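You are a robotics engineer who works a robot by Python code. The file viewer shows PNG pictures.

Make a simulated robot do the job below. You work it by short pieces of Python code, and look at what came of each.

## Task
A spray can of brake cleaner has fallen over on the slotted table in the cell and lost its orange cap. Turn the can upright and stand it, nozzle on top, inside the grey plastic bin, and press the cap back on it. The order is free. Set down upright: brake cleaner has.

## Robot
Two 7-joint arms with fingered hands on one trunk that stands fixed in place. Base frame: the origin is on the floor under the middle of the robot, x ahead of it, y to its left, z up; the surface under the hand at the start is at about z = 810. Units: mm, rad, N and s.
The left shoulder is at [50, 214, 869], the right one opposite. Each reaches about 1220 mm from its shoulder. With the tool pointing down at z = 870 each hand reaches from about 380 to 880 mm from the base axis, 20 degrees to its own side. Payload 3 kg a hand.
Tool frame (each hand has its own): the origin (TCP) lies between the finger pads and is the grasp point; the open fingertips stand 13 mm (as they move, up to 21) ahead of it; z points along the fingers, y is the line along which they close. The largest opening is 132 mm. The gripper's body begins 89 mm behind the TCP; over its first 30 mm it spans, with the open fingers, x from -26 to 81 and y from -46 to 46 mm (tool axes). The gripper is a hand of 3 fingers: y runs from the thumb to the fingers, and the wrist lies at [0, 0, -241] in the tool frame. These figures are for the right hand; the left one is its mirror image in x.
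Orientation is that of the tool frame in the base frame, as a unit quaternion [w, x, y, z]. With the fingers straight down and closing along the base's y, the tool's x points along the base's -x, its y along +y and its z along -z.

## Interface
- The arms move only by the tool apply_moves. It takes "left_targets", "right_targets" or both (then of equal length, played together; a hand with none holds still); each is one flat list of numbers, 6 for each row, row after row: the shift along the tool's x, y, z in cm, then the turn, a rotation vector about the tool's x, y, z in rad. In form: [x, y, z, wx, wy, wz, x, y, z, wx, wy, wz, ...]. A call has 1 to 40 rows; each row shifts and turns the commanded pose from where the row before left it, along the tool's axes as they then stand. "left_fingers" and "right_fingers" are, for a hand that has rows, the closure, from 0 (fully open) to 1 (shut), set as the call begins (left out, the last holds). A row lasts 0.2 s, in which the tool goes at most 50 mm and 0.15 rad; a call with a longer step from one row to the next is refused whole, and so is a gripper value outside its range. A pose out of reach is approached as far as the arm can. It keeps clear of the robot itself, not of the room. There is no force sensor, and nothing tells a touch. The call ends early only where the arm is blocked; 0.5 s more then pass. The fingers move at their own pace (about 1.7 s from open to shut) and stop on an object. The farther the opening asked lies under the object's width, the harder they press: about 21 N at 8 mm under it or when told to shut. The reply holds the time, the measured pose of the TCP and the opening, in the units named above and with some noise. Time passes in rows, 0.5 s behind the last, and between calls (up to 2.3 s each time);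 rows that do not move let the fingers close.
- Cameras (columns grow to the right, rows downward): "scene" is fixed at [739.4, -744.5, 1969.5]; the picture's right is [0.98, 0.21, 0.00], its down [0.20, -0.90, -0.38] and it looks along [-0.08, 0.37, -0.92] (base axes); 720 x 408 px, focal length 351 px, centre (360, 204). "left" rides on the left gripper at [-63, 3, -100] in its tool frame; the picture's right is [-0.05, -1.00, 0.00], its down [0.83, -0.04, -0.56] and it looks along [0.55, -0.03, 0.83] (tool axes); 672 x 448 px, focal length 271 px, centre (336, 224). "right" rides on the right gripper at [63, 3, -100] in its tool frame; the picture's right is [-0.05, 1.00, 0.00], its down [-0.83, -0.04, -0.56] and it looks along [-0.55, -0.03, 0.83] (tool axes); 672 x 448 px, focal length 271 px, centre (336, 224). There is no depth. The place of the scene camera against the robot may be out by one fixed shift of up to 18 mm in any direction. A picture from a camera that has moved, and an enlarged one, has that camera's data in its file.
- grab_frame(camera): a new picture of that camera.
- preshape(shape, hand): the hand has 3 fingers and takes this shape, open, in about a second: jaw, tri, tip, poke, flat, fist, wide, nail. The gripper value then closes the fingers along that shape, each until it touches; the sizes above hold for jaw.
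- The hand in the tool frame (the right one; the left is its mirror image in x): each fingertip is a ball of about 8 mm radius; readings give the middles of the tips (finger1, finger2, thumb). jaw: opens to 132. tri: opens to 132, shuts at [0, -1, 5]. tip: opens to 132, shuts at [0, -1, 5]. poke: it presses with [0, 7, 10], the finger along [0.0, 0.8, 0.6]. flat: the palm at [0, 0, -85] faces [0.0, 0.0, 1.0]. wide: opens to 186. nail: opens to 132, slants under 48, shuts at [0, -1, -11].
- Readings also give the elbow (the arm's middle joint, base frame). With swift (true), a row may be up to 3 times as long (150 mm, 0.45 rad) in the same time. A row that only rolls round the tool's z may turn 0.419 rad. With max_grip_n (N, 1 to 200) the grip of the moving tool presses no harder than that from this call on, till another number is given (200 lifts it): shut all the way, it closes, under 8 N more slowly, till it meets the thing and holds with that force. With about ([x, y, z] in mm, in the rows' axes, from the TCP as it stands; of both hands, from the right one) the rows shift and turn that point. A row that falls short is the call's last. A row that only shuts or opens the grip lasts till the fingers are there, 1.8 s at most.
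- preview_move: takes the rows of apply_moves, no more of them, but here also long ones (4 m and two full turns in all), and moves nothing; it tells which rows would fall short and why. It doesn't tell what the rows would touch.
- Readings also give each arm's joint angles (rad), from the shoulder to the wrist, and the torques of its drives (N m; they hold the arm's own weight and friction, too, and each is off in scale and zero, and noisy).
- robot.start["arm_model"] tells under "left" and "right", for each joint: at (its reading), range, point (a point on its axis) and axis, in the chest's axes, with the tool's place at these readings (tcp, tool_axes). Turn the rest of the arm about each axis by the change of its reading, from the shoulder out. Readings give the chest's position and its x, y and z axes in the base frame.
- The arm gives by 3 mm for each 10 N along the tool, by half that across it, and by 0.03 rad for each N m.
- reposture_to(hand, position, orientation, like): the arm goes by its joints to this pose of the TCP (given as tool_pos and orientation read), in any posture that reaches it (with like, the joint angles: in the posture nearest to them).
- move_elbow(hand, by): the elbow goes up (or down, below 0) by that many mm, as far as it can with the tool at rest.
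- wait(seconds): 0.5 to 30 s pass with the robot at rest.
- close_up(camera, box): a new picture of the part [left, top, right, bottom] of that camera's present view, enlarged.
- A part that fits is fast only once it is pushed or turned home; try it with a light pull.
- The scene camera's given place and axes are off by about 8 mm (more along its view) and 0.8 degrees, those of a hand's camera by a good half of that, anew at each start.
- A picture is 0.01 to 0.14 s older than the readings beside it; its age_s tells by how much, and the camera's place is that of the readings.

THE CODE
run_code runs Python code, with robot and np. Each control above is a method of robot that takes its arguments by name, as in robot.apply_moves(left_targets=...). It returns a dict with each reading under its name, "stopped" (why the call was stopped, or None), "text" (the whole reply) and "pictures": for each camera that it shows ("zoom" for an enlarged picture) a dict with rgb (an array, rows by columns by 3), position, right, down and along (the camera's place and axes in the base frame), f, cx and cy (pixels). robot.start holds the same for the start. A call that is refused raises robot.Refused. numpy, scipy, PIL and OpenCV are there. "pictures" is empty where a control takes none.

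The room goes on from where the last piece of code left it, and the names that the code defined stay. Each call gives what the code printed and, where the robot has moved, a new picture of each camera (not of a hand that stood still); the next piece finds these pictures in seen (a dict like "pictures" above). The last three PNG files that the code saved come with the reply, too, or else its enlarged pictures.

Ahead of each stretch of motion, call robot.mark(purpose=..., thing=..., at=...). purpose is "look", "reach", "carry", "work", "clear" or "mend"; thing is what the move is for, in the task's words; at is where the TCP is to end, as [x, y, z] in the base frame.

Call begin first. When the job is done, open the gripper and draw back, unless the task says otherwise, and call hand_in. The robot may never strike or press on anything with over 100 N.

Request:
begin()

```text
The code runs in /workdir/runs/start0.
time: 0.0
left_tool_pos: [437.2, -2.6, 1238.6]
left_orientation: [0.0, 0.212, 0.977, 0.0]
left_opening: 131.9
left_shape: jaw
left_fingertips: [[-11.5, 73.8, 4.8], [12.1, 74.4, 5.0], [0.2, -74.9, 4.3]]
left_joint angles: [-0.623, 0.059, 0.054, 0.244, -0.117, 0.66, 1.702]
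left_joint torques: [-0.34, -6.95, -2.1, -4.34, -0.07, 0.05, -0.02]
left_elbow: [222.6, 130.0, 1502.8]
right_tool_pos: [352.9, -401.2, 1239.1]
right_orientation: [0.0, 0.213, 0.977, 0.0]
right_opening: 131.8
right_shape: jaw
right_fingertips: [[12.2, 74.6, 5.4], [-12.2, 74.3, 4.4], [0.0, -74.9, 4.4]]
right_joint angles: [0.593, -0.019, -0.019, 0.321, 0.04, 0.639, -1.724]
right_joint torques: [-0.17, -8.01, 0.48, -4.4, 0.03, 0.24, 0.03]
right_elbow: [144.4, -265.9, 1517.2]
chest position: [-0.2, -0.7, 953.1]
chest axes: [[1.0, 0.0, 0.0], [0.0, 1.0, 0.0], [0.0, 0.0, 1.0]]
at 0 s; pictures: scene, right, left
```

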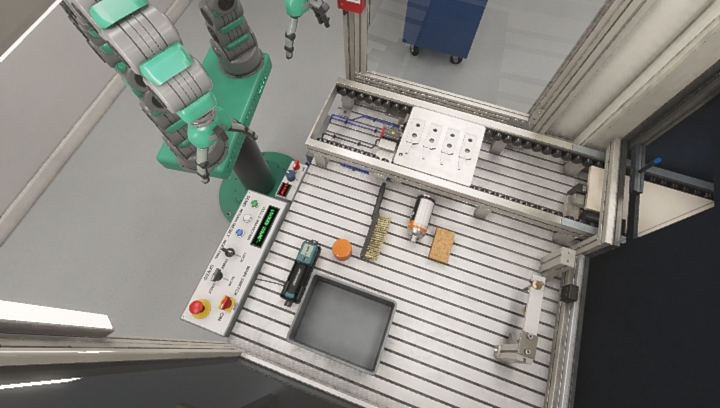

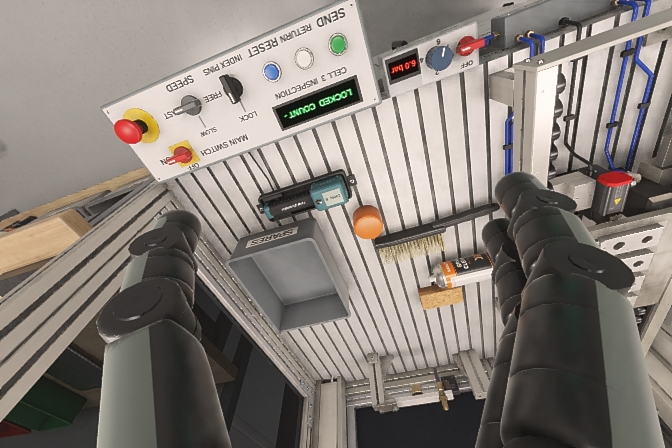

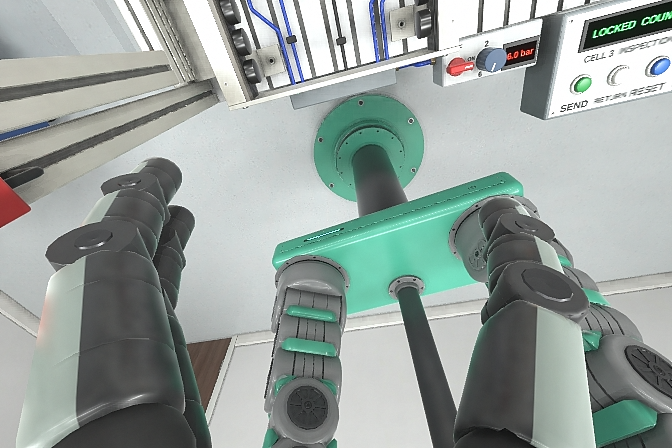

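```python
import numpy as np, json
from PIL import Image
print(robot.start.keys())
print(json.dumps(robot.start['arm_model'],default=lambda o:o.tolist()) )
for k,p in robot.start['pictures'].items():
    print(k,{a:(b if a!='rgb' else b.shape) for a,b in p.items()})
S0=robot.start['pictures']
z1=robot.close_up(camera='scene',box=[260,160,480,384])
z2=robot.close_up(camera='scene',box=[380,180,480,280])
z3=robot.close_up(camera='right',box=[330,180,530,330])
print(z1['text'])
for z in (z1,z2,z3):
    print({a:(b if a!='rgb' else b.shape) for a,b in z['pictures']['zoom'].items()})
```

```text
dict_keys(['stopped', 'text', 'time', 'left_tool_pos', 'left_orientation', 'left_opening', 'left_shape', 'left_fingertips', 'left_joint angles', 'left_joint torques', 'left_elbow', 'right_tool_pos', 'right_orientation', 'right_opening', 'right_shape', 'right_fingertips', 'right_joint angles', 'right_joint torques', 'right_elbow', 'chest position', 'chest axes', 'pictures', 'arm_model'])
{"left": {"at": [-0.62361, 0.05952, 0.05411, 0.2447, -0.11606, 0.66043, 1.701], "range": [[-2.46091, 2.46091], [-0.41888, 0.64577], [-0.62832, 0.62832], [-0.29671, 0.64577], [-2.86234, 2.86234], [-0.68068, 0.68068], [-3.00197, 3.00197]], "point": [[50.0, 213.8, -85.0], [61.0, 205.9, 150.8], [85.2, 193.5, 299.9], [225.0, 129.1, 547.8], [284.0, 92.4, 578.0], [436.6, -2.9, 525.5], [436.6, -2.8, 465.5]], "axis": [[0.0, 0.0, 1.0], [1.7519, 2.4353, 0.0], [-1.5978, 1.1494, 0.3551], [2.2599, 3.2729, -0.4252], [-0.778, 0.4854, -0.3988], [1.588, 2.5452, -0.0001], [0.0003, -0.0002, 1.0]], "slides": [false, false, false, false, false, false, false], "tcp": [436.5, -2.8, 284.1], "tool_axes": [[-0.91, 0.4147, 0.0004], [0.4147, 0.91, 0.0], [-0.0003, 0.0002, -1.0]]}, "right": {"at": [0.59289, -0.01885, -0.01902, 0.32079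, 0.04032, 0.63809, -1.72439], "range": [[-2.46091, 2.46091], [-0.41888, 0.64577], [-0.62832, 0.62832], [-0.29671, 0.64577], [-2.86234, 2.86234], [-0.68068, 0.68068], [-3.00197, 3.00197]], "point": [[50.0, -213.7, -85.0], [46.5, -211.4, 151.5], [40.2, -205.4, 302.7], [142.6, -262.9, 561.2], [202.2, -302.0, 586.7], [352.0, -400.5, 525.9], [352.0, -400.5, 465.9]], "axis": [[0.0, 0.0, -1.0], [1.6762, 2.4881, 0.0], [1.6561, -1.1157, 0.1126], [2.2404, 3.3102, -0.1517], [0.7868, -0.5171, 0.337], [1.6476, 2.5071, -0.0001], [0.0002, -0.0002, -1.0]], "slides": [false, false, false, false, false, false, false], "tcp": [352.0, -400.5, 284.6], "tool_axes": [[-0.9099, 0.4149, -0.0002], [0.4149, 0.9099, -0.0001], [0.0002, -0.0002, -1.0]]}}
scene {'position': array([ 739.4, -744.5, 1969.5]), 'right': array([0.9771, 0.2128, 0.    ]), 'down': array([ 0.1967, -0.9033, -0.3812]), 'along': array([-0.0811,  0.3725, -0.9245]), 'f': 351.2, 'cx': 360.0, 'cy': 204.0, 'age_s': 0.023, 'rgb': (408, 720, 3)}
right {'position': array([ 296.3, -370.9, 1337.9]), 'right': array([0.4633, 0.8862, 0.0012]), 'down': array([ 0.7365, -0.3858,  0.5557]), 'along': array([ 0.493 , -0.2566, -0.8313]), 'f': 270.8, 'cx': 336.0, 'cy': 224.0, 'age_s': 0.014, 'rgb': (448, 672, 3)}
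left {'position': array([ 493.3,  -26.8, 1337.7]), 'right': array([-3.659e-01, -9.307e-01, -1.000e-04]), 'down': array([-0.7733,  0.3039,  0.5564]), 'along': array([-0.5179,  0.2037, -0.8309]), 'f': 270.8, 'cx': 336.0, 'cy': 224.0, 'age_s': 0.025, 'rgb': (448, 672, 3)}
1.82 times; it has an f, cx and cy of its own
{'position': array([ 739.4, -744.5, 1969.5]), 'right': array([0.9771, 0.2128, 0.    ]), 'down': array([ 0.1967, -0.9033, -0.3812]), 'along': array([-0.0811,  0.3725, -0.9245]), 'f': 639.6, 'cx': 341.8, 'cy': 80.1, 'age_s': 0.023, 'rgb': (408, 720, 3)}
{'position': array([ 739.4, -744.5, 1969.5]), 'right': array([0.9771, 0.2128, 0.    ]), 'down': array([ 0.1967, -0.9033, -0.3812]), 'along': array([-0.0811,  0.3725, -0.9245]), 'f': 1432.7, 'cx': 74.4, 'cy': 97.9, 'age_s': 0.023, 'rgb': (408, 720, 3)}
{'position': array([ 296.3, -370.9, 1337.9]), 'right': array([0.4633, 0.8862, 0.0012]), 'down': array([ 0.7365, -0.3858,  0.5557]), 'along': array([ 0.493 , -0.2566, -0.8313]), 'f': 808.7, 'cx': 55.3, 'cy': 131.4, 'age_s': 0.014, 'rgb': (448, 672, 3)}
at 0 s; pictures: 002_zoom.png, 003_zoom.png, 004_zoom.png
```

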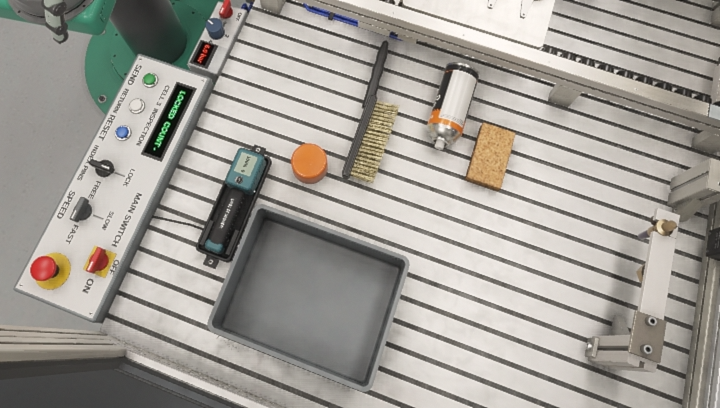

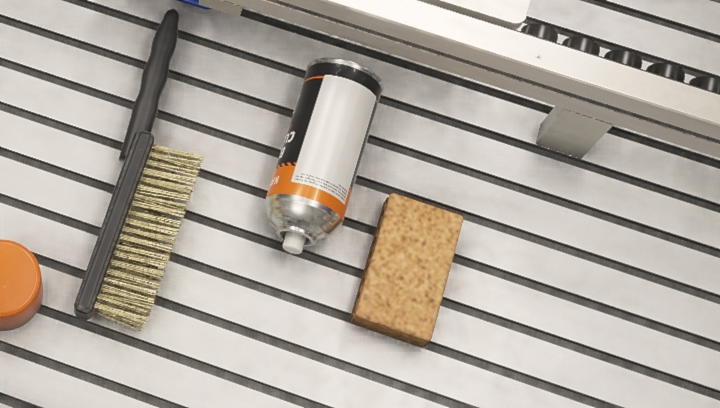

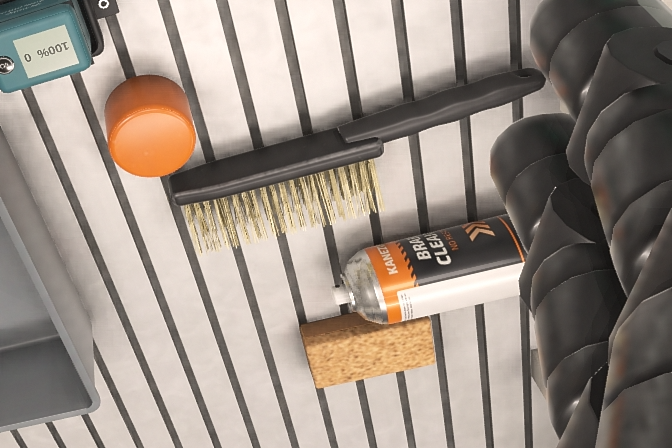

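```python
import cv2
from scipy.spatial.transform import Rotation as Rot
def ray(p,u,v):
    d=np.array(p['along'])+np.array(p['right'])*(u-p['cx'])/p['f']+np.array(p['down'])*(v-p['cy'])/p['f']
    return np.array(p['position'],float),d/np.linalg.norm(d)
def onz(p,u,v,z):
    o,d=ray(p,u,v); return o+d*(z-o[2])/d[2]
def proj(p,X):
    X=np.array(X,float)-p['position']
    A=np.array([p['right'],p['down'],p['along']]).T
    c=np.linalg.solve(A,X.T).T
    return np.stack([p['cx']+p['f']*c[...,0]/c[...,2],p['cy']+p['f']*c[...,1]/c[...,2]],-1)
def tri(*obs):
    A=np.zeros((3,3));b=np.zeros(3);rs=[]
    for p,u,v in obs:
        o,d=ray(p,u,v);M=np.eye(3)-np.outer(d,d);A+=M;b+=M@o;rs.append((o,M))
    X=np.linalg.solve(A,b)
    return X.round(1),[round(float(np.linalg.norm(M@(X-o))),1) for o,M in rs]
Z1,Z2,Z3=[z['pictures']['zoom'] for z in (z1,z2,z3)]
Z4=robot.close_up(camera='scene',box=[275,225,415,380])['pictures']['zoom']
Z5=robot.close_up(camera='right',box=[215,195,400,345])['pictures']['zoom']
Z6=robot.close_up(camera='scene',box=[300,220,400,277])['pictures']['zoom']
print('nozzle',tri((Z2,293,247),(Z3,337,295)))
print('cap top',tri((Z1,309,162),(Z3,151,142)))
print('cork',tri((Z2,350,318),(Z3,303,332)),tri((Z2,428,343),(Z3,315,387)),tri((Z2,463,214),(Z3,435,362)))
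print('brush end',tri((Z2,172,12),(Z3,545,78)))
```

```text
nozzle (array([ 841.1, -386.4,  852. ]), [2.3, 2.3])
cap top (array([ 619.1, -463. ,  859.7]), [1.3, 1.3])
cork (array([ 897.5, -428.2,  829.6]), [2.3, 2.3]) (array([ 958.8, -439.4,  843.1]), [2.8, 2.8]) (array([ 972.7, -330.1,  846.7]), [5.0, 5.0])
brush end (array([ 706.5, -197. ,  847.9]), [1.2, 1.2])
at 0 s; pictures: 005_zoom.png, 006_zoom.png, 007_zoom.png
```

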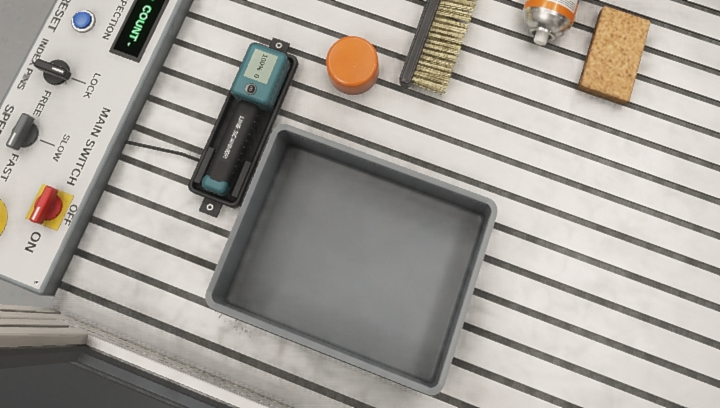

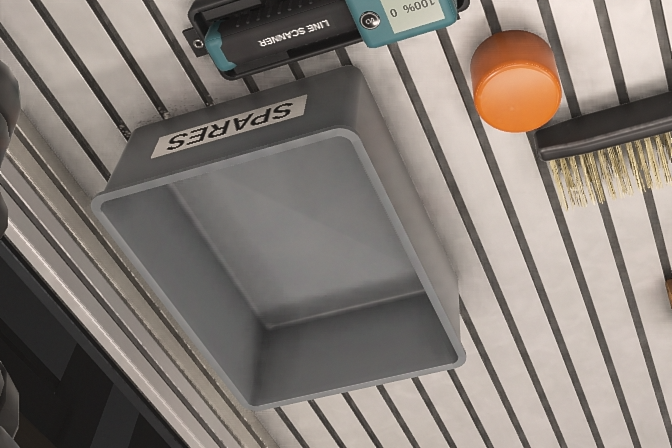

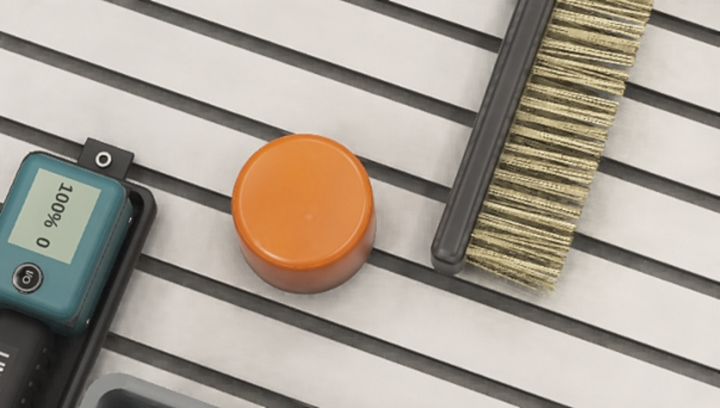

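```python
for a,b in zip([(281,126),(496,204),(439,396),(206,301)],[(355,130),(464,366),(251,409),(92,203)]):
    print(tri((Z4,*a),(Z5,*b)))
print('floor corner',tri((Z4,446,375),(Z5,266,328)))
print('scanner screw',tri((Z4,210,207),(Z5,198,44)), tri((Z4,250,89),(Z5,370,20)))
print('cap',tri((Z6,302,201),(Z5,518,97)), onz(Z6,232,201,860),onz(Z6,373,201,860))
for n,(u,v) in dict(baseL=(308,66),baseR=(382,82),shL=(267,197),shR=(346,216),noz=(293,247),rim=(345,62)).items():
    print(n,onz(Z2,u,v,845).round(1))
Z7=robot.close_up(camera='scene',box=[300,0,720,238])['pictures']['zoom']
Z8=robot.close_up(camera='scene',box=[380,170,720,408])['pictures']['zoom']
Z9=robot.close_up(camera='right',box=[150,230,520,448])['pictures']['zoom']
```

```text
(array([ 562.3, -562.8,  903.7]), [3.1, 3.1])
(array([ 816.9, -600.4,  907.8]), [1.6, 1.6])
(array([ 794.1, -801.9,  897.3]), [0.1, 0.1])
(array([ 532.5, -762.9,  902.1]), [2.7, 2.7])
floor corner (array([ 795.4, -791.1,  812.6]), [9.9, 9.9])
scanner screw (array([ 490.5, -661.9,  820.6]), [2.8, 2.8]) (array([ 508.7, -522.4,  871.8]), [2.9, 2.9])
cap (array([ 618.1, -461.2,  862. ]), [0.7, 0.7]) [ 586.49845266 -468.1114283   860.        ] [ 649.03989871 -454.49069376  860.        ]
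baseL [ 830.  -219.9  845. ]
baseR [ 894.  -221.3  845. ]
shL [ 814.9 -344.   845. ]
shR [ 881.  -346.4  845. ]
noz [ 842.6 -381.8  845. ]
rim [ 860.5 -209.5  845. ]
at 0 s; pictures: 008_zoom.png, 009_zoom.png, 010_zoom.png
```

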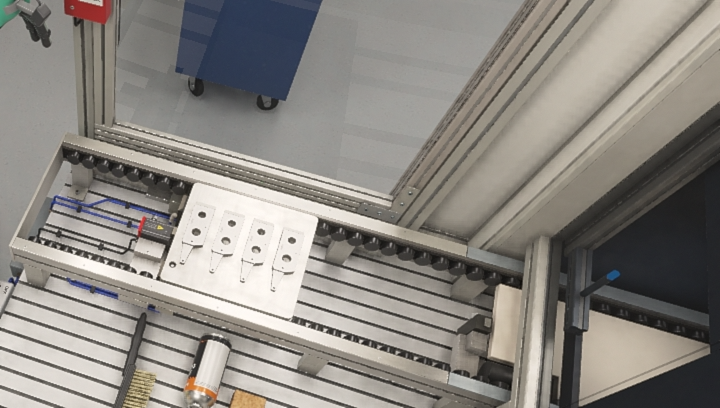

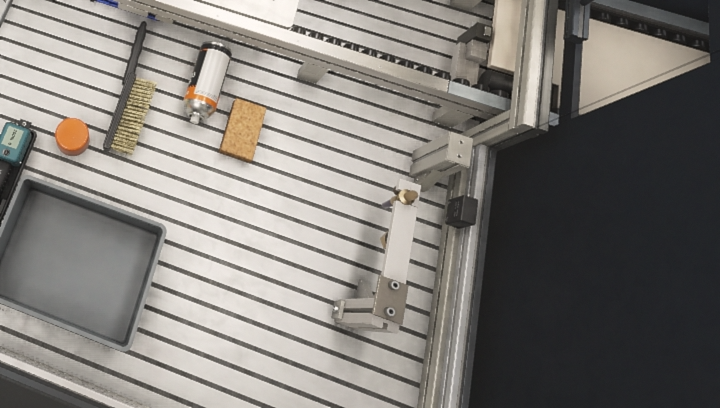

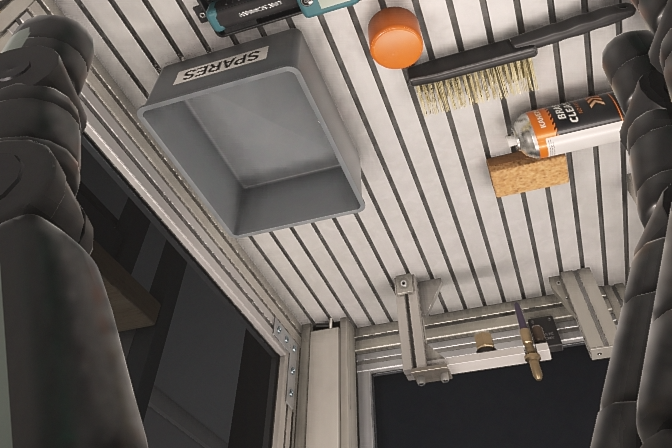

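```python
Za=robot.close_up(camera='scene',box=[280,70,480,215])['pictures']['zoom']
Zb=robot.close_up(camera='right',box=[470,0,672,200])['pictures']['zoom']
Zc=robot.close_up(camera='left',box=[180,0,500,130])['pictures']['zoom']
```

```text
at 0 s; pictures: 011_zoom.png, 012_zoom.png, 013_zoom.png
```

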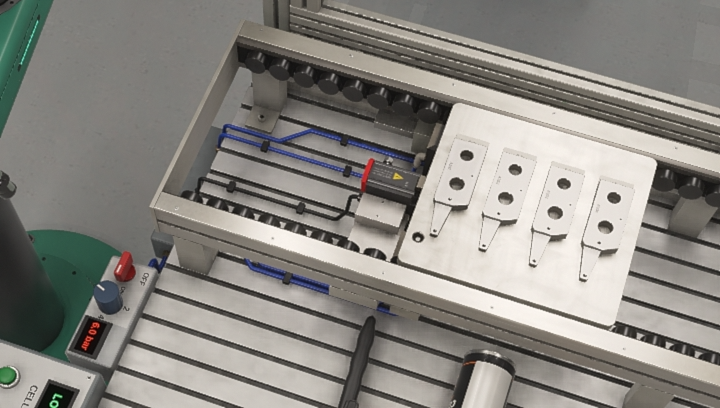

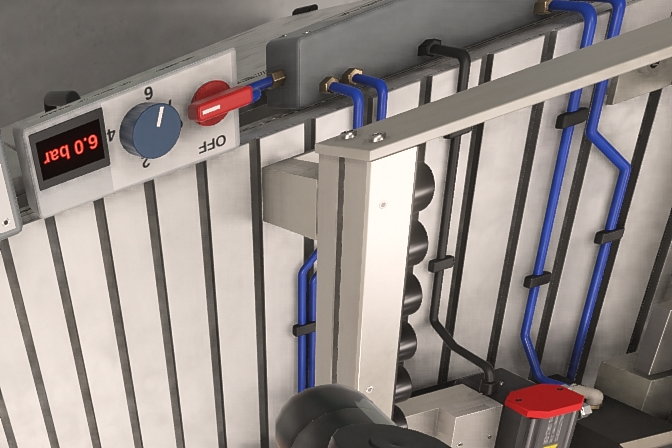

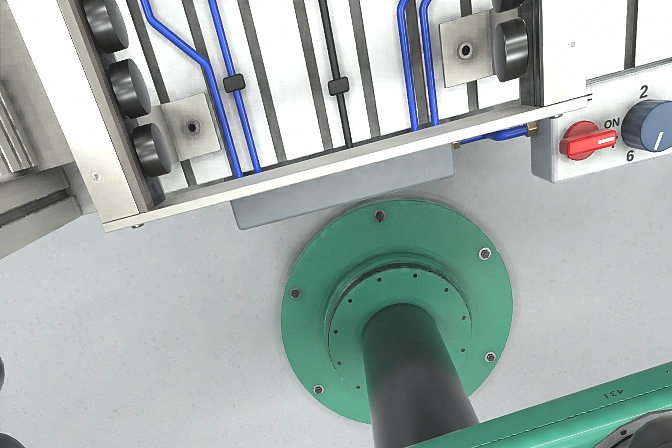

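```python
print('rail corner top',tri((Za,151,207),(Zb,369,152),(Zc,587,99)))
print('rail corner bot',tri((Za,157,229),(Zb,315,146)))
print('rail far corner',tri((Za,243,21),(Zc,105,232)))
print('clip',tri((Za,287,279),(Zb,303,330)))
print('clip',tri((Za,231,186),(Zb,441,264),(Zc,337,85)))
print('clip',tri((Za,264,147),(Zb,571,119),(Zc,234,82)))
P=tri((Za,151,207),(Zb,369,152),(Zc,587,99))[0]
for u,v in [(500,318),(700,381)]: print(onz(Za,u,v,P[2]))
# right wall
for u,v in [(240,350),(300,378),(350,402)]: print(onz(S0['scene'],u,v,850))
am=robot.start['arm_model']['right']
CH=np.array([0,0,953.5])
def fk(q,full=False):
    R=np.eye(3);t=np.zeros(3);pts=[]
    for i in range(7):
        p=np.array(am['point'][i]);a=np.array(am['axis'][i])
        pts.append(R@p+t+CH)
        Ri=Rot.from_rotvec(a*(q[i]-am['at'][i])).as_matrix()
        t=R@(p-Ri@p)+t;R=R@Ri
    pos=R@np.array(am['tcp'])+t+CH
    Rt=R@np.array(am['tool_axes']).T
    return (pos,Rt,pts) if full else (pos,Rt)
from scipy.optimize import least_squares
rng=np.array(am['range'])
def ik(pos,R,q0):
    q0=np.clip(q0,rng[:,0]+1e-3,rng[:,1]-1e-3)
    def f(q):
        p,Rt=fk(q)
        return np.r_[p-pos,300*Rot.from_matrix(Rt@R.T).as_rotvec(),0.5*(q-q0)*np.array([1,3,2,4,1,3,1])]
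    s=least_squares(f,q0,bounds=(rng[:,0],rng[:,1]))
    return s.x,np.linalg.norm(s.fun[:6])
def q2R(q): return Rot.from_quat([q[1],q[2],q[3],q[0]]).as_matrix()
def frame(z,x):
    z=np.array(z,float);z/=np.linalg.norm(z);x=np.array(x,float);x-=z*(x@z);x/=np.linalg.norm(x)
    return np.array([x,np.cross(z,x),z]).T
a=np.array([-0.115,-0.993,0]);a/=np.linalg.norm(a);up=np.array([0,0,1.])
base=np.array([861,-215,843.])
qs=np.array(robot.start['right_joint angles'])
np.set_printoptions(precision=2,suppress=True,linewidth=150)
for tl in (30,45,55):
    t=np.radians(tl);z=-up*np.cos(t)-a*np.sin(t)
    for s,nm in ((-1,'A'),(1,'B')):
        R=frame(z,s*a)
        q,e=ik(base+85*a,R,qs);print(tl,nm,q,round(e,1),fk(q,True)[2][3])
        for yaw in (-90,-60,-35):
            h=np.array([np.cos(np.radians(yaw)),np.sin(np.radians(yaw)),0])
            R2=frame(h*np.cos(t)-up*np.sin(t),s*up)
            q2,e=ik(np.array([676,-682,900]),R2,q);print('    ',yaw,q2,round(e,1))
for P in ([676,-682,970],[676,-682,1050],[640,-660,1050],[618,-461,845]):
    print(P,*ik(np.array(P),frame(-up,[-0.8,0.6,0]),qs))
```

```text
rail corner top (array([ 431.7, -162.4,  957. ]), [5.6, 2.3, 4.6])
rail corner bot (array([ 429.1, -168.9,  916.6]), [2.2, 2.2])
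rail far corner (array([473.8, 122. , 975.2]), [2.6, 2.6])
clip (array([ 589.7, -160. ,  836.7]), [1.2, 1.2])
clip (array([513.2, -68.7, 899.8]), [15.8, 44.5, 40.7])
clip (array([519.1,  32.5, 836.4]), [4.9, 3.8, 4.2])
[ 853.10870553 -218.21521179  957.        ]
[1080.0744886  -247.90439587  957.        ]
[ 394.97216146 -822.7826666   850.        ]
[ 587.99339495 -856.50405485  850.        ]
[ 741.33953189 -884.8267884   850.        ]
30 A [ 0.24  0.44  0.06 -0.03  0.49  0.59 -0.05] 114.0 [ 447.59 -342.67 1075.78]
     -90 [ 0.42  0.46 -0.11  0.01 -0.97  0.49 -0.23] 16.2
     -60 [ 0.05  0.57  0.24 -0.23 -0.41  0.48 -1.19] 0.0
     -35 [ 0.31  0.6   0.26 -0.3   0.23  0.5  -1.59] 0.0
30 B [ 0.36  0.46 -0.03 -0.07  0.51  0.61 -3.  ] 120.0 [ 445.4  -346.05 1056.6 ]
     -90 [ 0.43  0.41 -0.14  0.13 -1.03  0.42 -3.  ] 33.1
     -60 [ 0.75  0.36 -0.35  0.22 -0.97  0.22 -3.  ] 0.0
     -35 [ 1.16  0.33 -0.58  0.22 -0.99  0.06 -3.  ] 0.0
45 A [ 0.3   0.45  0.09 -0.01  0.73  0.58 -0.09] 125.6 [ 432.47 -376.59 1058.29]
     -90 [ 0.47  0.44 -0.09 -0.02 -0.69  0.52 -0.42] 21.7
     -60 [ 0.76  0.35 -0.23  0.14 -0.36  0.31 -0.67] 0.0
     -35 [ 0.38  0.54  0.2  -0.25  0.13  0.58 -1.65] 0.0
45 B [ 0.4   0.48  0.01 -0.07  0.75  0.6  -3.  ] 132.9 [ 429.77 -377.15 1032.16]
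     -90 [ 0.45  0.37 -0.13  0.18 -0.83  0.38 -3.  ] 66.5
     -60 [ 0.28  0.34  0.05  0.29 -1.33  0.18 -3.  ] 44.8
     -35 [ 0.66  0.35 -0.16  0.33 -1.94  0.02 -2.49] 0.0
55 A [ 0.34  0.47  0.1   0.    0.88  0.58 -0.13] 135.1 [ 421.58 -394.83 1043.53]
     -90 [ 0.52  0.42 -0.08 -0.03 -0.52  0.55 -0.51] 30.5
     -60 [ 0.7   0.37 -0.13  0.06 -0.23  0.42 -0.94] 0.0
     -35 [ 0.51  0.49  0.1  -0.19  0.04  0.6  -1.65] 0.0
55 B [ 0.42  0.49  0.03 -0.06  0.9   0.6  -3.  ] 143.6 [ 418.17 -393.4  1014.12]
     -90 [ 0.44  0.35 -0.11  0.2  -0.74  0.35 -3.  ] 95.7
     -60 [ 0.26  0.32  0.09  0.32 -1.36  0.16 -3.  ] 84.4
     -35 [ 0.87  0.35 -0.24  0.32 -2.63 -0.06 -1.82] 0.0
[676, -682, 970] [ 0.65  0.37 -0.   -0.04  0.    0.67 -1.57] 90.58865286372169
[676, -682, 1050] [ 0.65  0.33 -0.   -0.03  0.01  0.68 -1.57] 102.50880296438287
[640, -660, 1050] [ 0.66  0.32 -0.   -0.    0.01  0.68 -1.57] 72.33969459028208
[618, -461, 845] [ 0.46  0.33 -0.04  0.16  0.04  0.5  -1.33] 0.0018356644063700538
at 0 s; pictures: none, as the robot has not moved
```

```python
def row(p0,R0,p1,R1):
    return list(R0.T@(np.array(p1)-p0)/10)+list(Rot.from_matrix(R0.T@R1).as_rotvec())
def rows(p0,R0,poses):
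    out=[]
    for p,R in poses:
        out+=row(p0,R0,p,R);p0,R0=np.array(p,float),R
    return [float(x) for x in out]
cp=np.array(robot.start['right_tool_pos']);cR=q2R(robot.start['right_orientation'])
def prev(poses):
    r=robot.preview_move(right_targets=rows(cp,cR,poses));return r
r=prev([([676,-682,1000],frame(-up,[-0.8,0.6,0]))]);print(r)
r=prev([([620,-640,1000],frame(-up,[-0.8,0.6,0]))]);print(r['text'])
t=np.radians(45);z=-up*np.cos(t)-a*np.sin(t)
r=prev([(base+85*a,frame(z,-a))]);print(r['text'])
r=prev([(base+85*a,frame(-up,-a))]);print(r['text'])
```

```text
{'stopped': None, 'text': 'right hand would fall short: row 1 (row 1: joint 6 at its end (1 is at the shoulder); short by 43.0 mm and 0.017 rad; no clear posture reaches the last pose from here; it does with the tool turned by [0.035, -0.262, 0.0] rad about the base axes)\nright fingertips at the last pose, as now bent (base frame): [[710.0, -614.0, 994.0], [730.0, -629.0, 994.0], [631.0, -741.0, 995.0]]', 'right hand would fall short': 'row 1 (row 1: joint 6 at its end (1 is at the shoulder); short by 43.0 mm and 0.017 rad; no clear posture reaches the last pose from here; it does with the tool turned by [0.035, -0.262, 0.0] rad about the base axes)', 'right fingertips at the last pose, as now bent (base frame)': [[710.0, -614.0, 994.0], [730.0, -629.0, 994.0], [631.0, -741.0, 995.0]], 'pictures': {}}
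every row is in reach
right fingertips at the last pose, as now bent (base frame): [[654.0, -573.0, 994.0], [673.0, -587.0, 994.0], [575.0, -699.0, 995.0]]
right hand would fall short: row 1 (row 1: joint 6 at its end (1 is at the shoulder); short by 45.0 mm and 0.105 rad; no clear posture reaches the last pose from here; it does with the tool turned by [0.175, -0.157, -0.122] rad about the base axes)
right fingertips at the last pose, as now bent (base frame): [[925.0, -294.0, 847.0], [923.0, -311.0, 830.0], [776.0, -287.0, 839.0]]
right hand would fall short: row 1 (row 1: joint 6 at its end (1 is at the shoulder); short by 4.0 mm and 0.0 rad; no clear posture reaches the last pose from here; it does with the tool turned by [0.157, -0.209, 0.0] rad about the base axes)
right fingertips at the last pose, as now bent (base frame): [[925.0, -295.0, 837.0], [922.0, -318.0, 837.0], [776.0, -290.0, 838.0]]
at 0 s; pictures: scene
```

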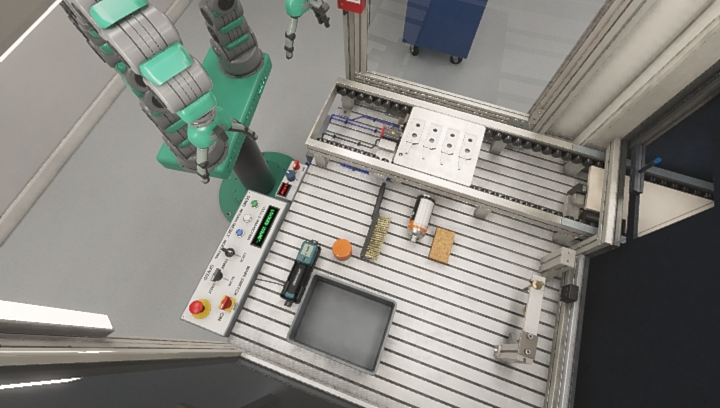

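```python
def graspR(tl,roll,a=a):
    t=np.radians(tl);z=-up*np.cos(t)-a*np.sin(t)
    return Rot.from_rotvec(-a*np.radians(roll)).as_matrix().T@frame(z,-a)
def short(r):
    return r['text'].split('\n')[0][:230]
print(graspR(45,15))
for tl in (40,45,50):
    for roll in (12,16,20,24):
        R=graspR(tl,roll);g=base+92*a
        print(tl,roll,short(prev([(g-120*R[:,2],R),(g,R)])))
for P in ([620,-640,1050],[628,-648,1050],[635,-655,1050],[635,-655,1000]):
    print(P,short(prev([(P,frame(-up,[-0.8,0.6,0]))])))
Zd=robot.close_up(camera='scene',box=[150,80,290,200])['pictures']['zoom']
Ze=robot.close_up(camera='scene',box=[260,0,360,70])['pictures']['zoom']
```

```text
[[-0.1   0.96  0.26]
 [ 0.72 -0.11  0.68]
 [ 0.68  0.26 -0.68]]
40 12 every row is in reach
40 16 every row is in reach
40 20 every row is in reach
40 24 every row is in reach
45 12 every row is in reach
45 16 every row is in reach
45 20 every row is in reach
45 24 every row is in reach
50 12 right hand would fall short: row 1 (row 1: joint 6 at its end (1 is at the shoulder); short by 24.0 mm and 0.07 rad; another posture of the arm reaches the last pose)
50 16 every row is in reach
50 20 every row is in reach
50 24 every row is in reach
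[620, -640, 1050] every row is in reach
[628, -648, 1050] every row is in reach
[635, -655, 1050] right hand would fall short: row 1 (row 1: joint 6 at its end (1 is at the shoulder); short by 12.0 mm and 0.0 rad; no clear posture reaches the last pose from here; it does with the tool turned by [0.035, -0.262, 0.0] rad about t
[635, -655, 1000] every row is in reach
at 0 s; pictures: scene, 035_zoom.png, 036_zoom.png
```

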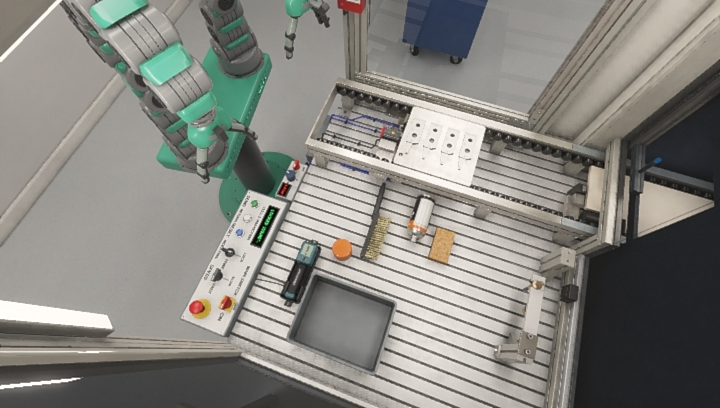

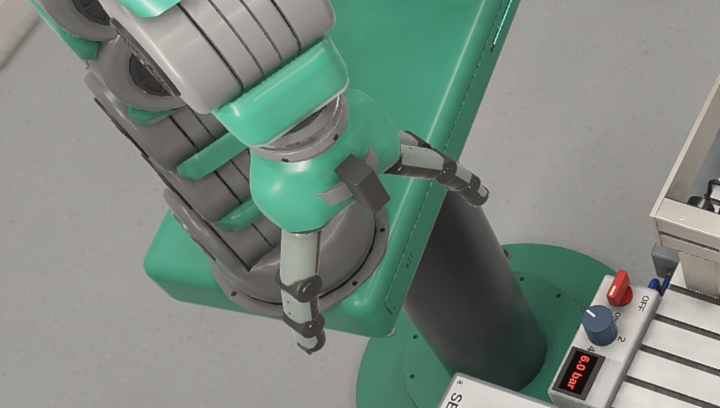

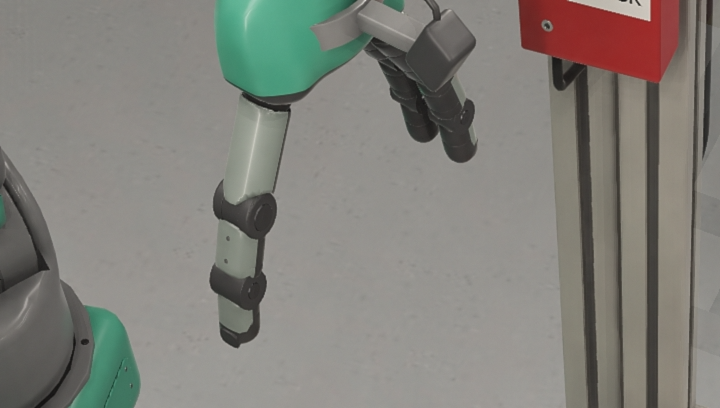

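```python
for nm,pt in dict(cam=[63,3,-100],mcam=[-63,3,-100],thumb=[0,-75,4],f1=[12,74,5],f2=[-12,74,5],palm=[0,0,-85],wr=[0,0,-138],wr2=[0,0,-241]).items():
    print(nm,proj(Zd,cp+cR@np.array(pt)))
lp=np.array(robot.start['left_tool_pos']);lR=q2R(robot.start['left_orientation'])
for nm,pt in dict(cam=[-63,3,-100],thumb=[0,-75,4],f1=[12,74,5],f2=[-12,74,5],palm=[0,0,-85]).items():
    print(nm,proj(Ze,lp+lR@np.array(pt)))
for nm,pt in dict(thumb=[0,-75,4],f1=[12,74,5],f2=[-12,74,5],tcp=[0,0,0]).items():
    print(nm,proj(S0['right'],cp+cR@np.array(pt)))
Zf=robot.close_up(camera='scene',box=[170,90,250,150])['pictures']['zoom']
```

```text
cam [279.14 133.09]
mcam [422.29 236.26]
thumb [323.96 347.32]
f1 [463.32 190.68]
f2 [487.62 207.71]
palm [354.82 200.29]
wr [321.47 150.82]
wr2 [241.37  32.01]
cam [451.16 115.87]
thumb [261.57 346.78]
f1 [442.44 150.8 ]
f2 [480.61 172.28]
palm [338.13  87.16]
thumb [169.78 223.01]
f1 [509.42 182.02]
f2 [493.86 229.07]
tcp [334.28 220.45]
at 0 s; pictures: 038_zoom.png
```

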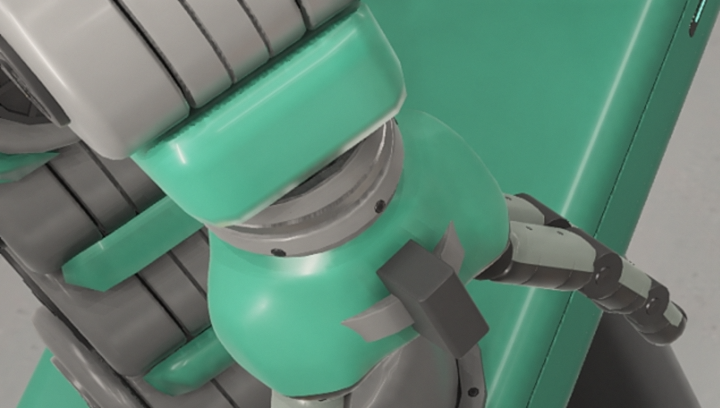

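```python
from scipy.spatial.transform import Slerp
from scipy.interpolate import CubicSpline, PchipInterpolator
def plan(p0,R0,way,vmax=42,wmax=0.125,ease=True,nmin=3):
    # smooth path through way points [(p,R),...]; returns list of poses, one per row
    P=np.array([p0]+[np.array(w[0],float) for w in way]);Rs=Rot.from_matrix(np.array([R0]+[w[1] for w in way]))
    d=[max(np.linalg.norm(P[i+1]-P[i])/vmax,(Rs[i].inv()*Rs[i+1]).magnitude()/wmax,1e-3) for i in range(len(P)-1)]
    s=np.r_[0,np.cumsum(d)]
    fp=PchipInterpolator(s,P) if len(P)>2 else (lambda x:P[0]+(P[1]-P[0])*(np.asarray(x)/s[-1])[...,None])
    fr=Slerp(s,Rs)
    ss=np.linspace(0,s[-1],400);pp=fp(ss);rr=fr(np.clip(ss,0,s[-1]))
    c=np.r_[0,np.cumsum(np.maximum(np.linalg.norm(np.diff(pp,axis=0),axis=1)/vmax,(rr[:-1].inv()*rr[1:]).magnitude()/wmax))]
    n=max(nmin,int(np.ceil(c[-1]+(2.4 if ease else 0))))
    w=np.ones(n)
    if ease and n>=5: w[[0,-1]]=0.25;w[[1,-2]]=0.6
    if ease and n>=8: w[[2,-3]]=0.95
    u=np.interp(np.cumsum(w)/w.sum()*c[-1],c,ss);u[-1]=s[-1];u=np.clip(u,0,s[-1])
    return [(fp(np.array([x]))[0],fr([x])[0].as_matrix()) for x in u]
cmd=[cp.copy(),cR.copy()]
LOG=[]
def state(r):
    p=np.array(r['right_tool_pos']);R=q2R(r['right_orientation'])
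    print('t',r['time'],'stopped',r['stopped'],'pos',p,'err',p-cmd[0],'roterr',Rot.from_matrix(R@cmd[1].T).as_rotvec().round(4).tolist(),'open',r['right_opening'])
    print(' q',r['right_joint angles'],'tau',r['right_joint torques'],'tips',r['right_fingertips'],'elbow',r['right_elbow'])
    return p,R
def go(poses,**kw):
    global last
    r=robot.apply_moves(right_targets=rows(cmd[0],cmd[1],poses),**kw)
    cmd[0],cmd[1]=np.array(poses[-1][0],float),poses[-1][1].copy()
    last=r;LOG.append(r);state(r)
    if r['stopped'] or 'short' in r['text']: print(r['text'])
    return r
def pv(poses):
    return robot.preview_move(right_targets=rows(cmd[0],cmd[1],poses))['text'].split('\n')[0]
Rg=graspR(47,15);g=base+92*a-7*Rg[:,2]
pre=g-135*Rg[:,2]
ps=plan(*cmd,[(pre,Rg)])
print(len(ps),pre,pv(ps),pv(ps+plan(pre,Rg,[(g,Rg)])))
def standR(yaw,Rg=Rg,a=a):
    # orientation in which the can axis a is up, approach heading yaw
    al=Rg.T@a
    h=np.array([np.cos(np.radians(yaw)),np.sin(np.radians(yaw)),0])
    zl=np.array([0,0,1.])-al*al[2];zl/=np.linalg.norm(zl)
    return np.array([up,h,np.cross(up,h)]).T@np.array([al,zl,np.cross(al,zl)])
Rs_=standR(-45)
full=[(pre,Rg),(g,Rg),(pre,Rg),([700,-550,1040],standR(-55)),([620,-640,1030],Rs_),([620,-640,905],Rs_),([540,-560,1020],Rs_)]
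print(pv(full))
if 'every row' in pv(ps):
    robot.mark(purpose='reach',thing='spray can of brake cleaner',at=[float(x) for x in g])
    r=go(ps,right_fingers=0.3)
```

```text
16 [ 813.57 -406.67  936.54] every row is in reach every row is in reach
every row is in reach
t 3.7 stopped None pos [ 810.2 -404.4  936.5] err [-3.37  2.27 -0.04] roterr [-0.0027, 0.0048, 0.0041] open 90.1
 q [0.478, 0.48, 0.077, -0.012, 0.846, 0.635, -0.398] tau [-0.14, -20.76, -0.12, -9.5, 1.72, 0.84, 0.04] tips [[12.3, 54.2, 4.9], [-11.9, 54.3, 4.3], [0.1, -54.5, 3.6]] elbow [508.3, -506.3, 1129.3]
at 4 s; pictures: scene, right
```

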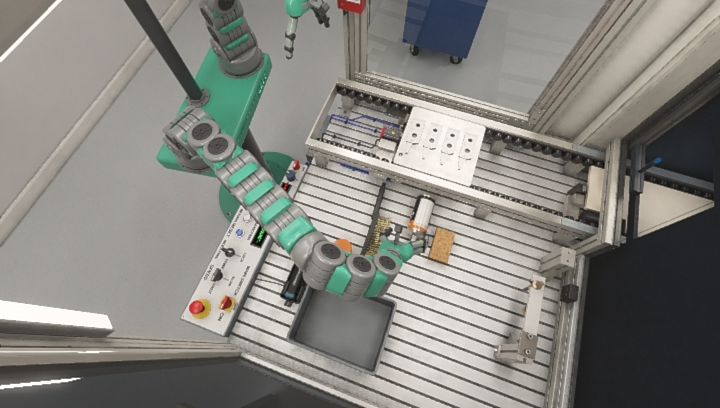

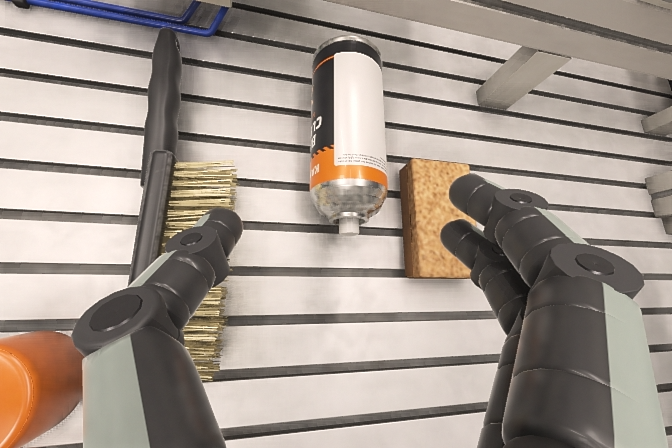

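```python
V1=seen['right'];V1s=seen['scene']
print({k:v for k,v in V1.items() if k!='rgb'})
Y1=robot.close_up(camera='right',box=[190,25,520,245])['pictures']['zoom']
Y2=robot.close_up(camera='right',box=[275,140,440,250])['pictures']['zoom']
Y3=robot.close_up(camera='right',box=[275,10,440,120])['pictures']['zoom']
p1=np.array(last['right_tool_pos']);R1=q2R(last['right_orientation'])
for t_ in last['right_fingertips']: print(proj(Y1,p1+R1@np.array(t_)))
print(R1.T@(V1['position']-p1),R1.T@V1['right'],R1.T@V1['down'],R1.T@V1['along'])
```

```text
{'position': array([ 782.8, -432. , 1046.9]), 'right': array([ 0.97, -0.14,  0.22]), 'down': array([-0.09, -0.97, -0.23]), 'along': array([ 0.24,  0.2 , -0.95]), 'f': 270.8, 'cx': 336.0, 'cy': 224.0, 'age_s': 0.015}
[552.3  311.41]
[532.27 410.85]
[ 44.12 389.59]
[ 61.49   4.7  -99.49] [-0.05  1.    0.  ] [-0.83 -0.04 -0.55] [-0.55 -0.03  0.83]
at 4 s; pictures: 045_zoom.png, 046_zoom.png, 047_zoom.png
```

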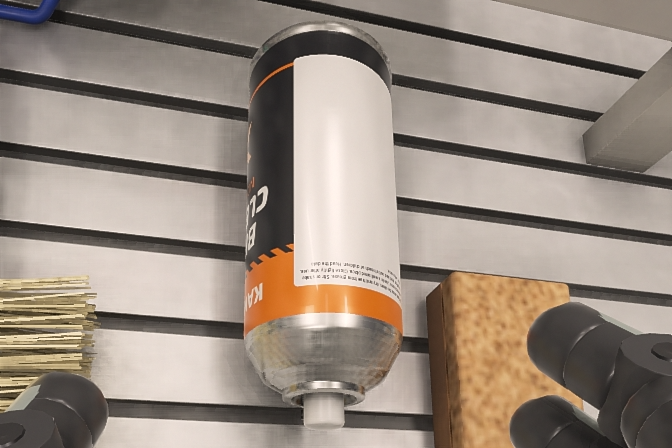

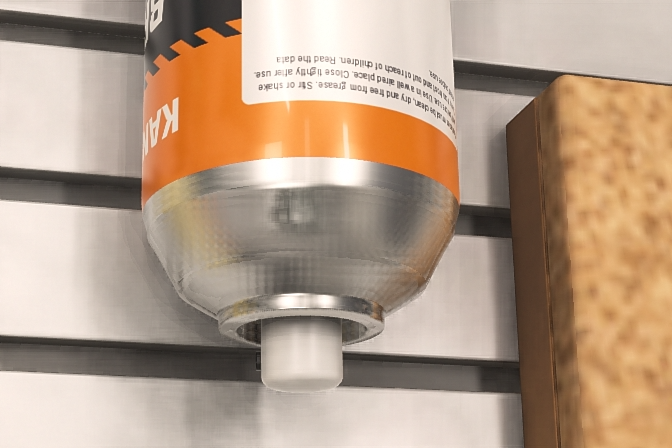

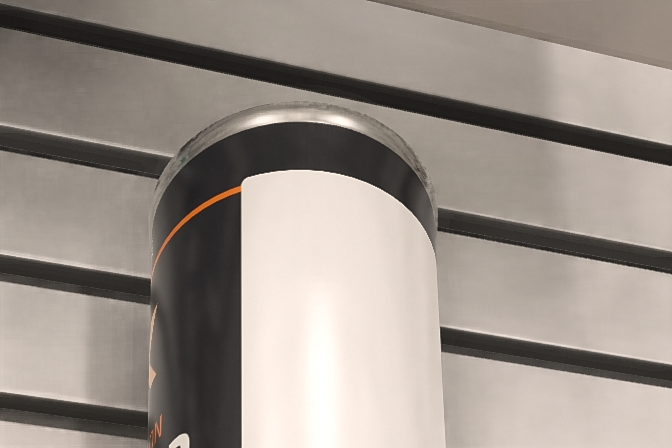

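```python
Y4=robot.close_up(camera='right',box=[180,190,270,250])['pictures']['zoom']
Y5=robot.close_up(camera='right',box=[400,160,550,260])['pictures']['zoom']
Y6=robot.close_up(camera='right',box=[370,140,595,290])['pictures']['zoom']
def crop(p,box,k):
    l,t,r,b=box
    im=cv2.resize(p['rgb'][t:b,l:r],None,fx=k,fy=k,interpolation=cv2.INTER_CUBIC)
    q=dict(p);q['rgb']=im;q['f']=p['f']*k;q['cx']=(p['cx']-l)*k;q['cy']=(p['cy']-t)*k
    return q
C1=crop(S0['right'],[145,195,225,275],6);C2=crop(S0['right'],[465,165,545,245],6)
Image.fromarray(np.hstack([C1['rgb'],C2['rgb']])).save('a.png')
Image.fromarray(np.hstack([Y4['rgb'],Y5['rgb']])).save('b.png')
Image.fromarray(Y6['rgb']).save('c.png')
```

```text
at 4 s; pictures: a.png, b.png, c.png
```

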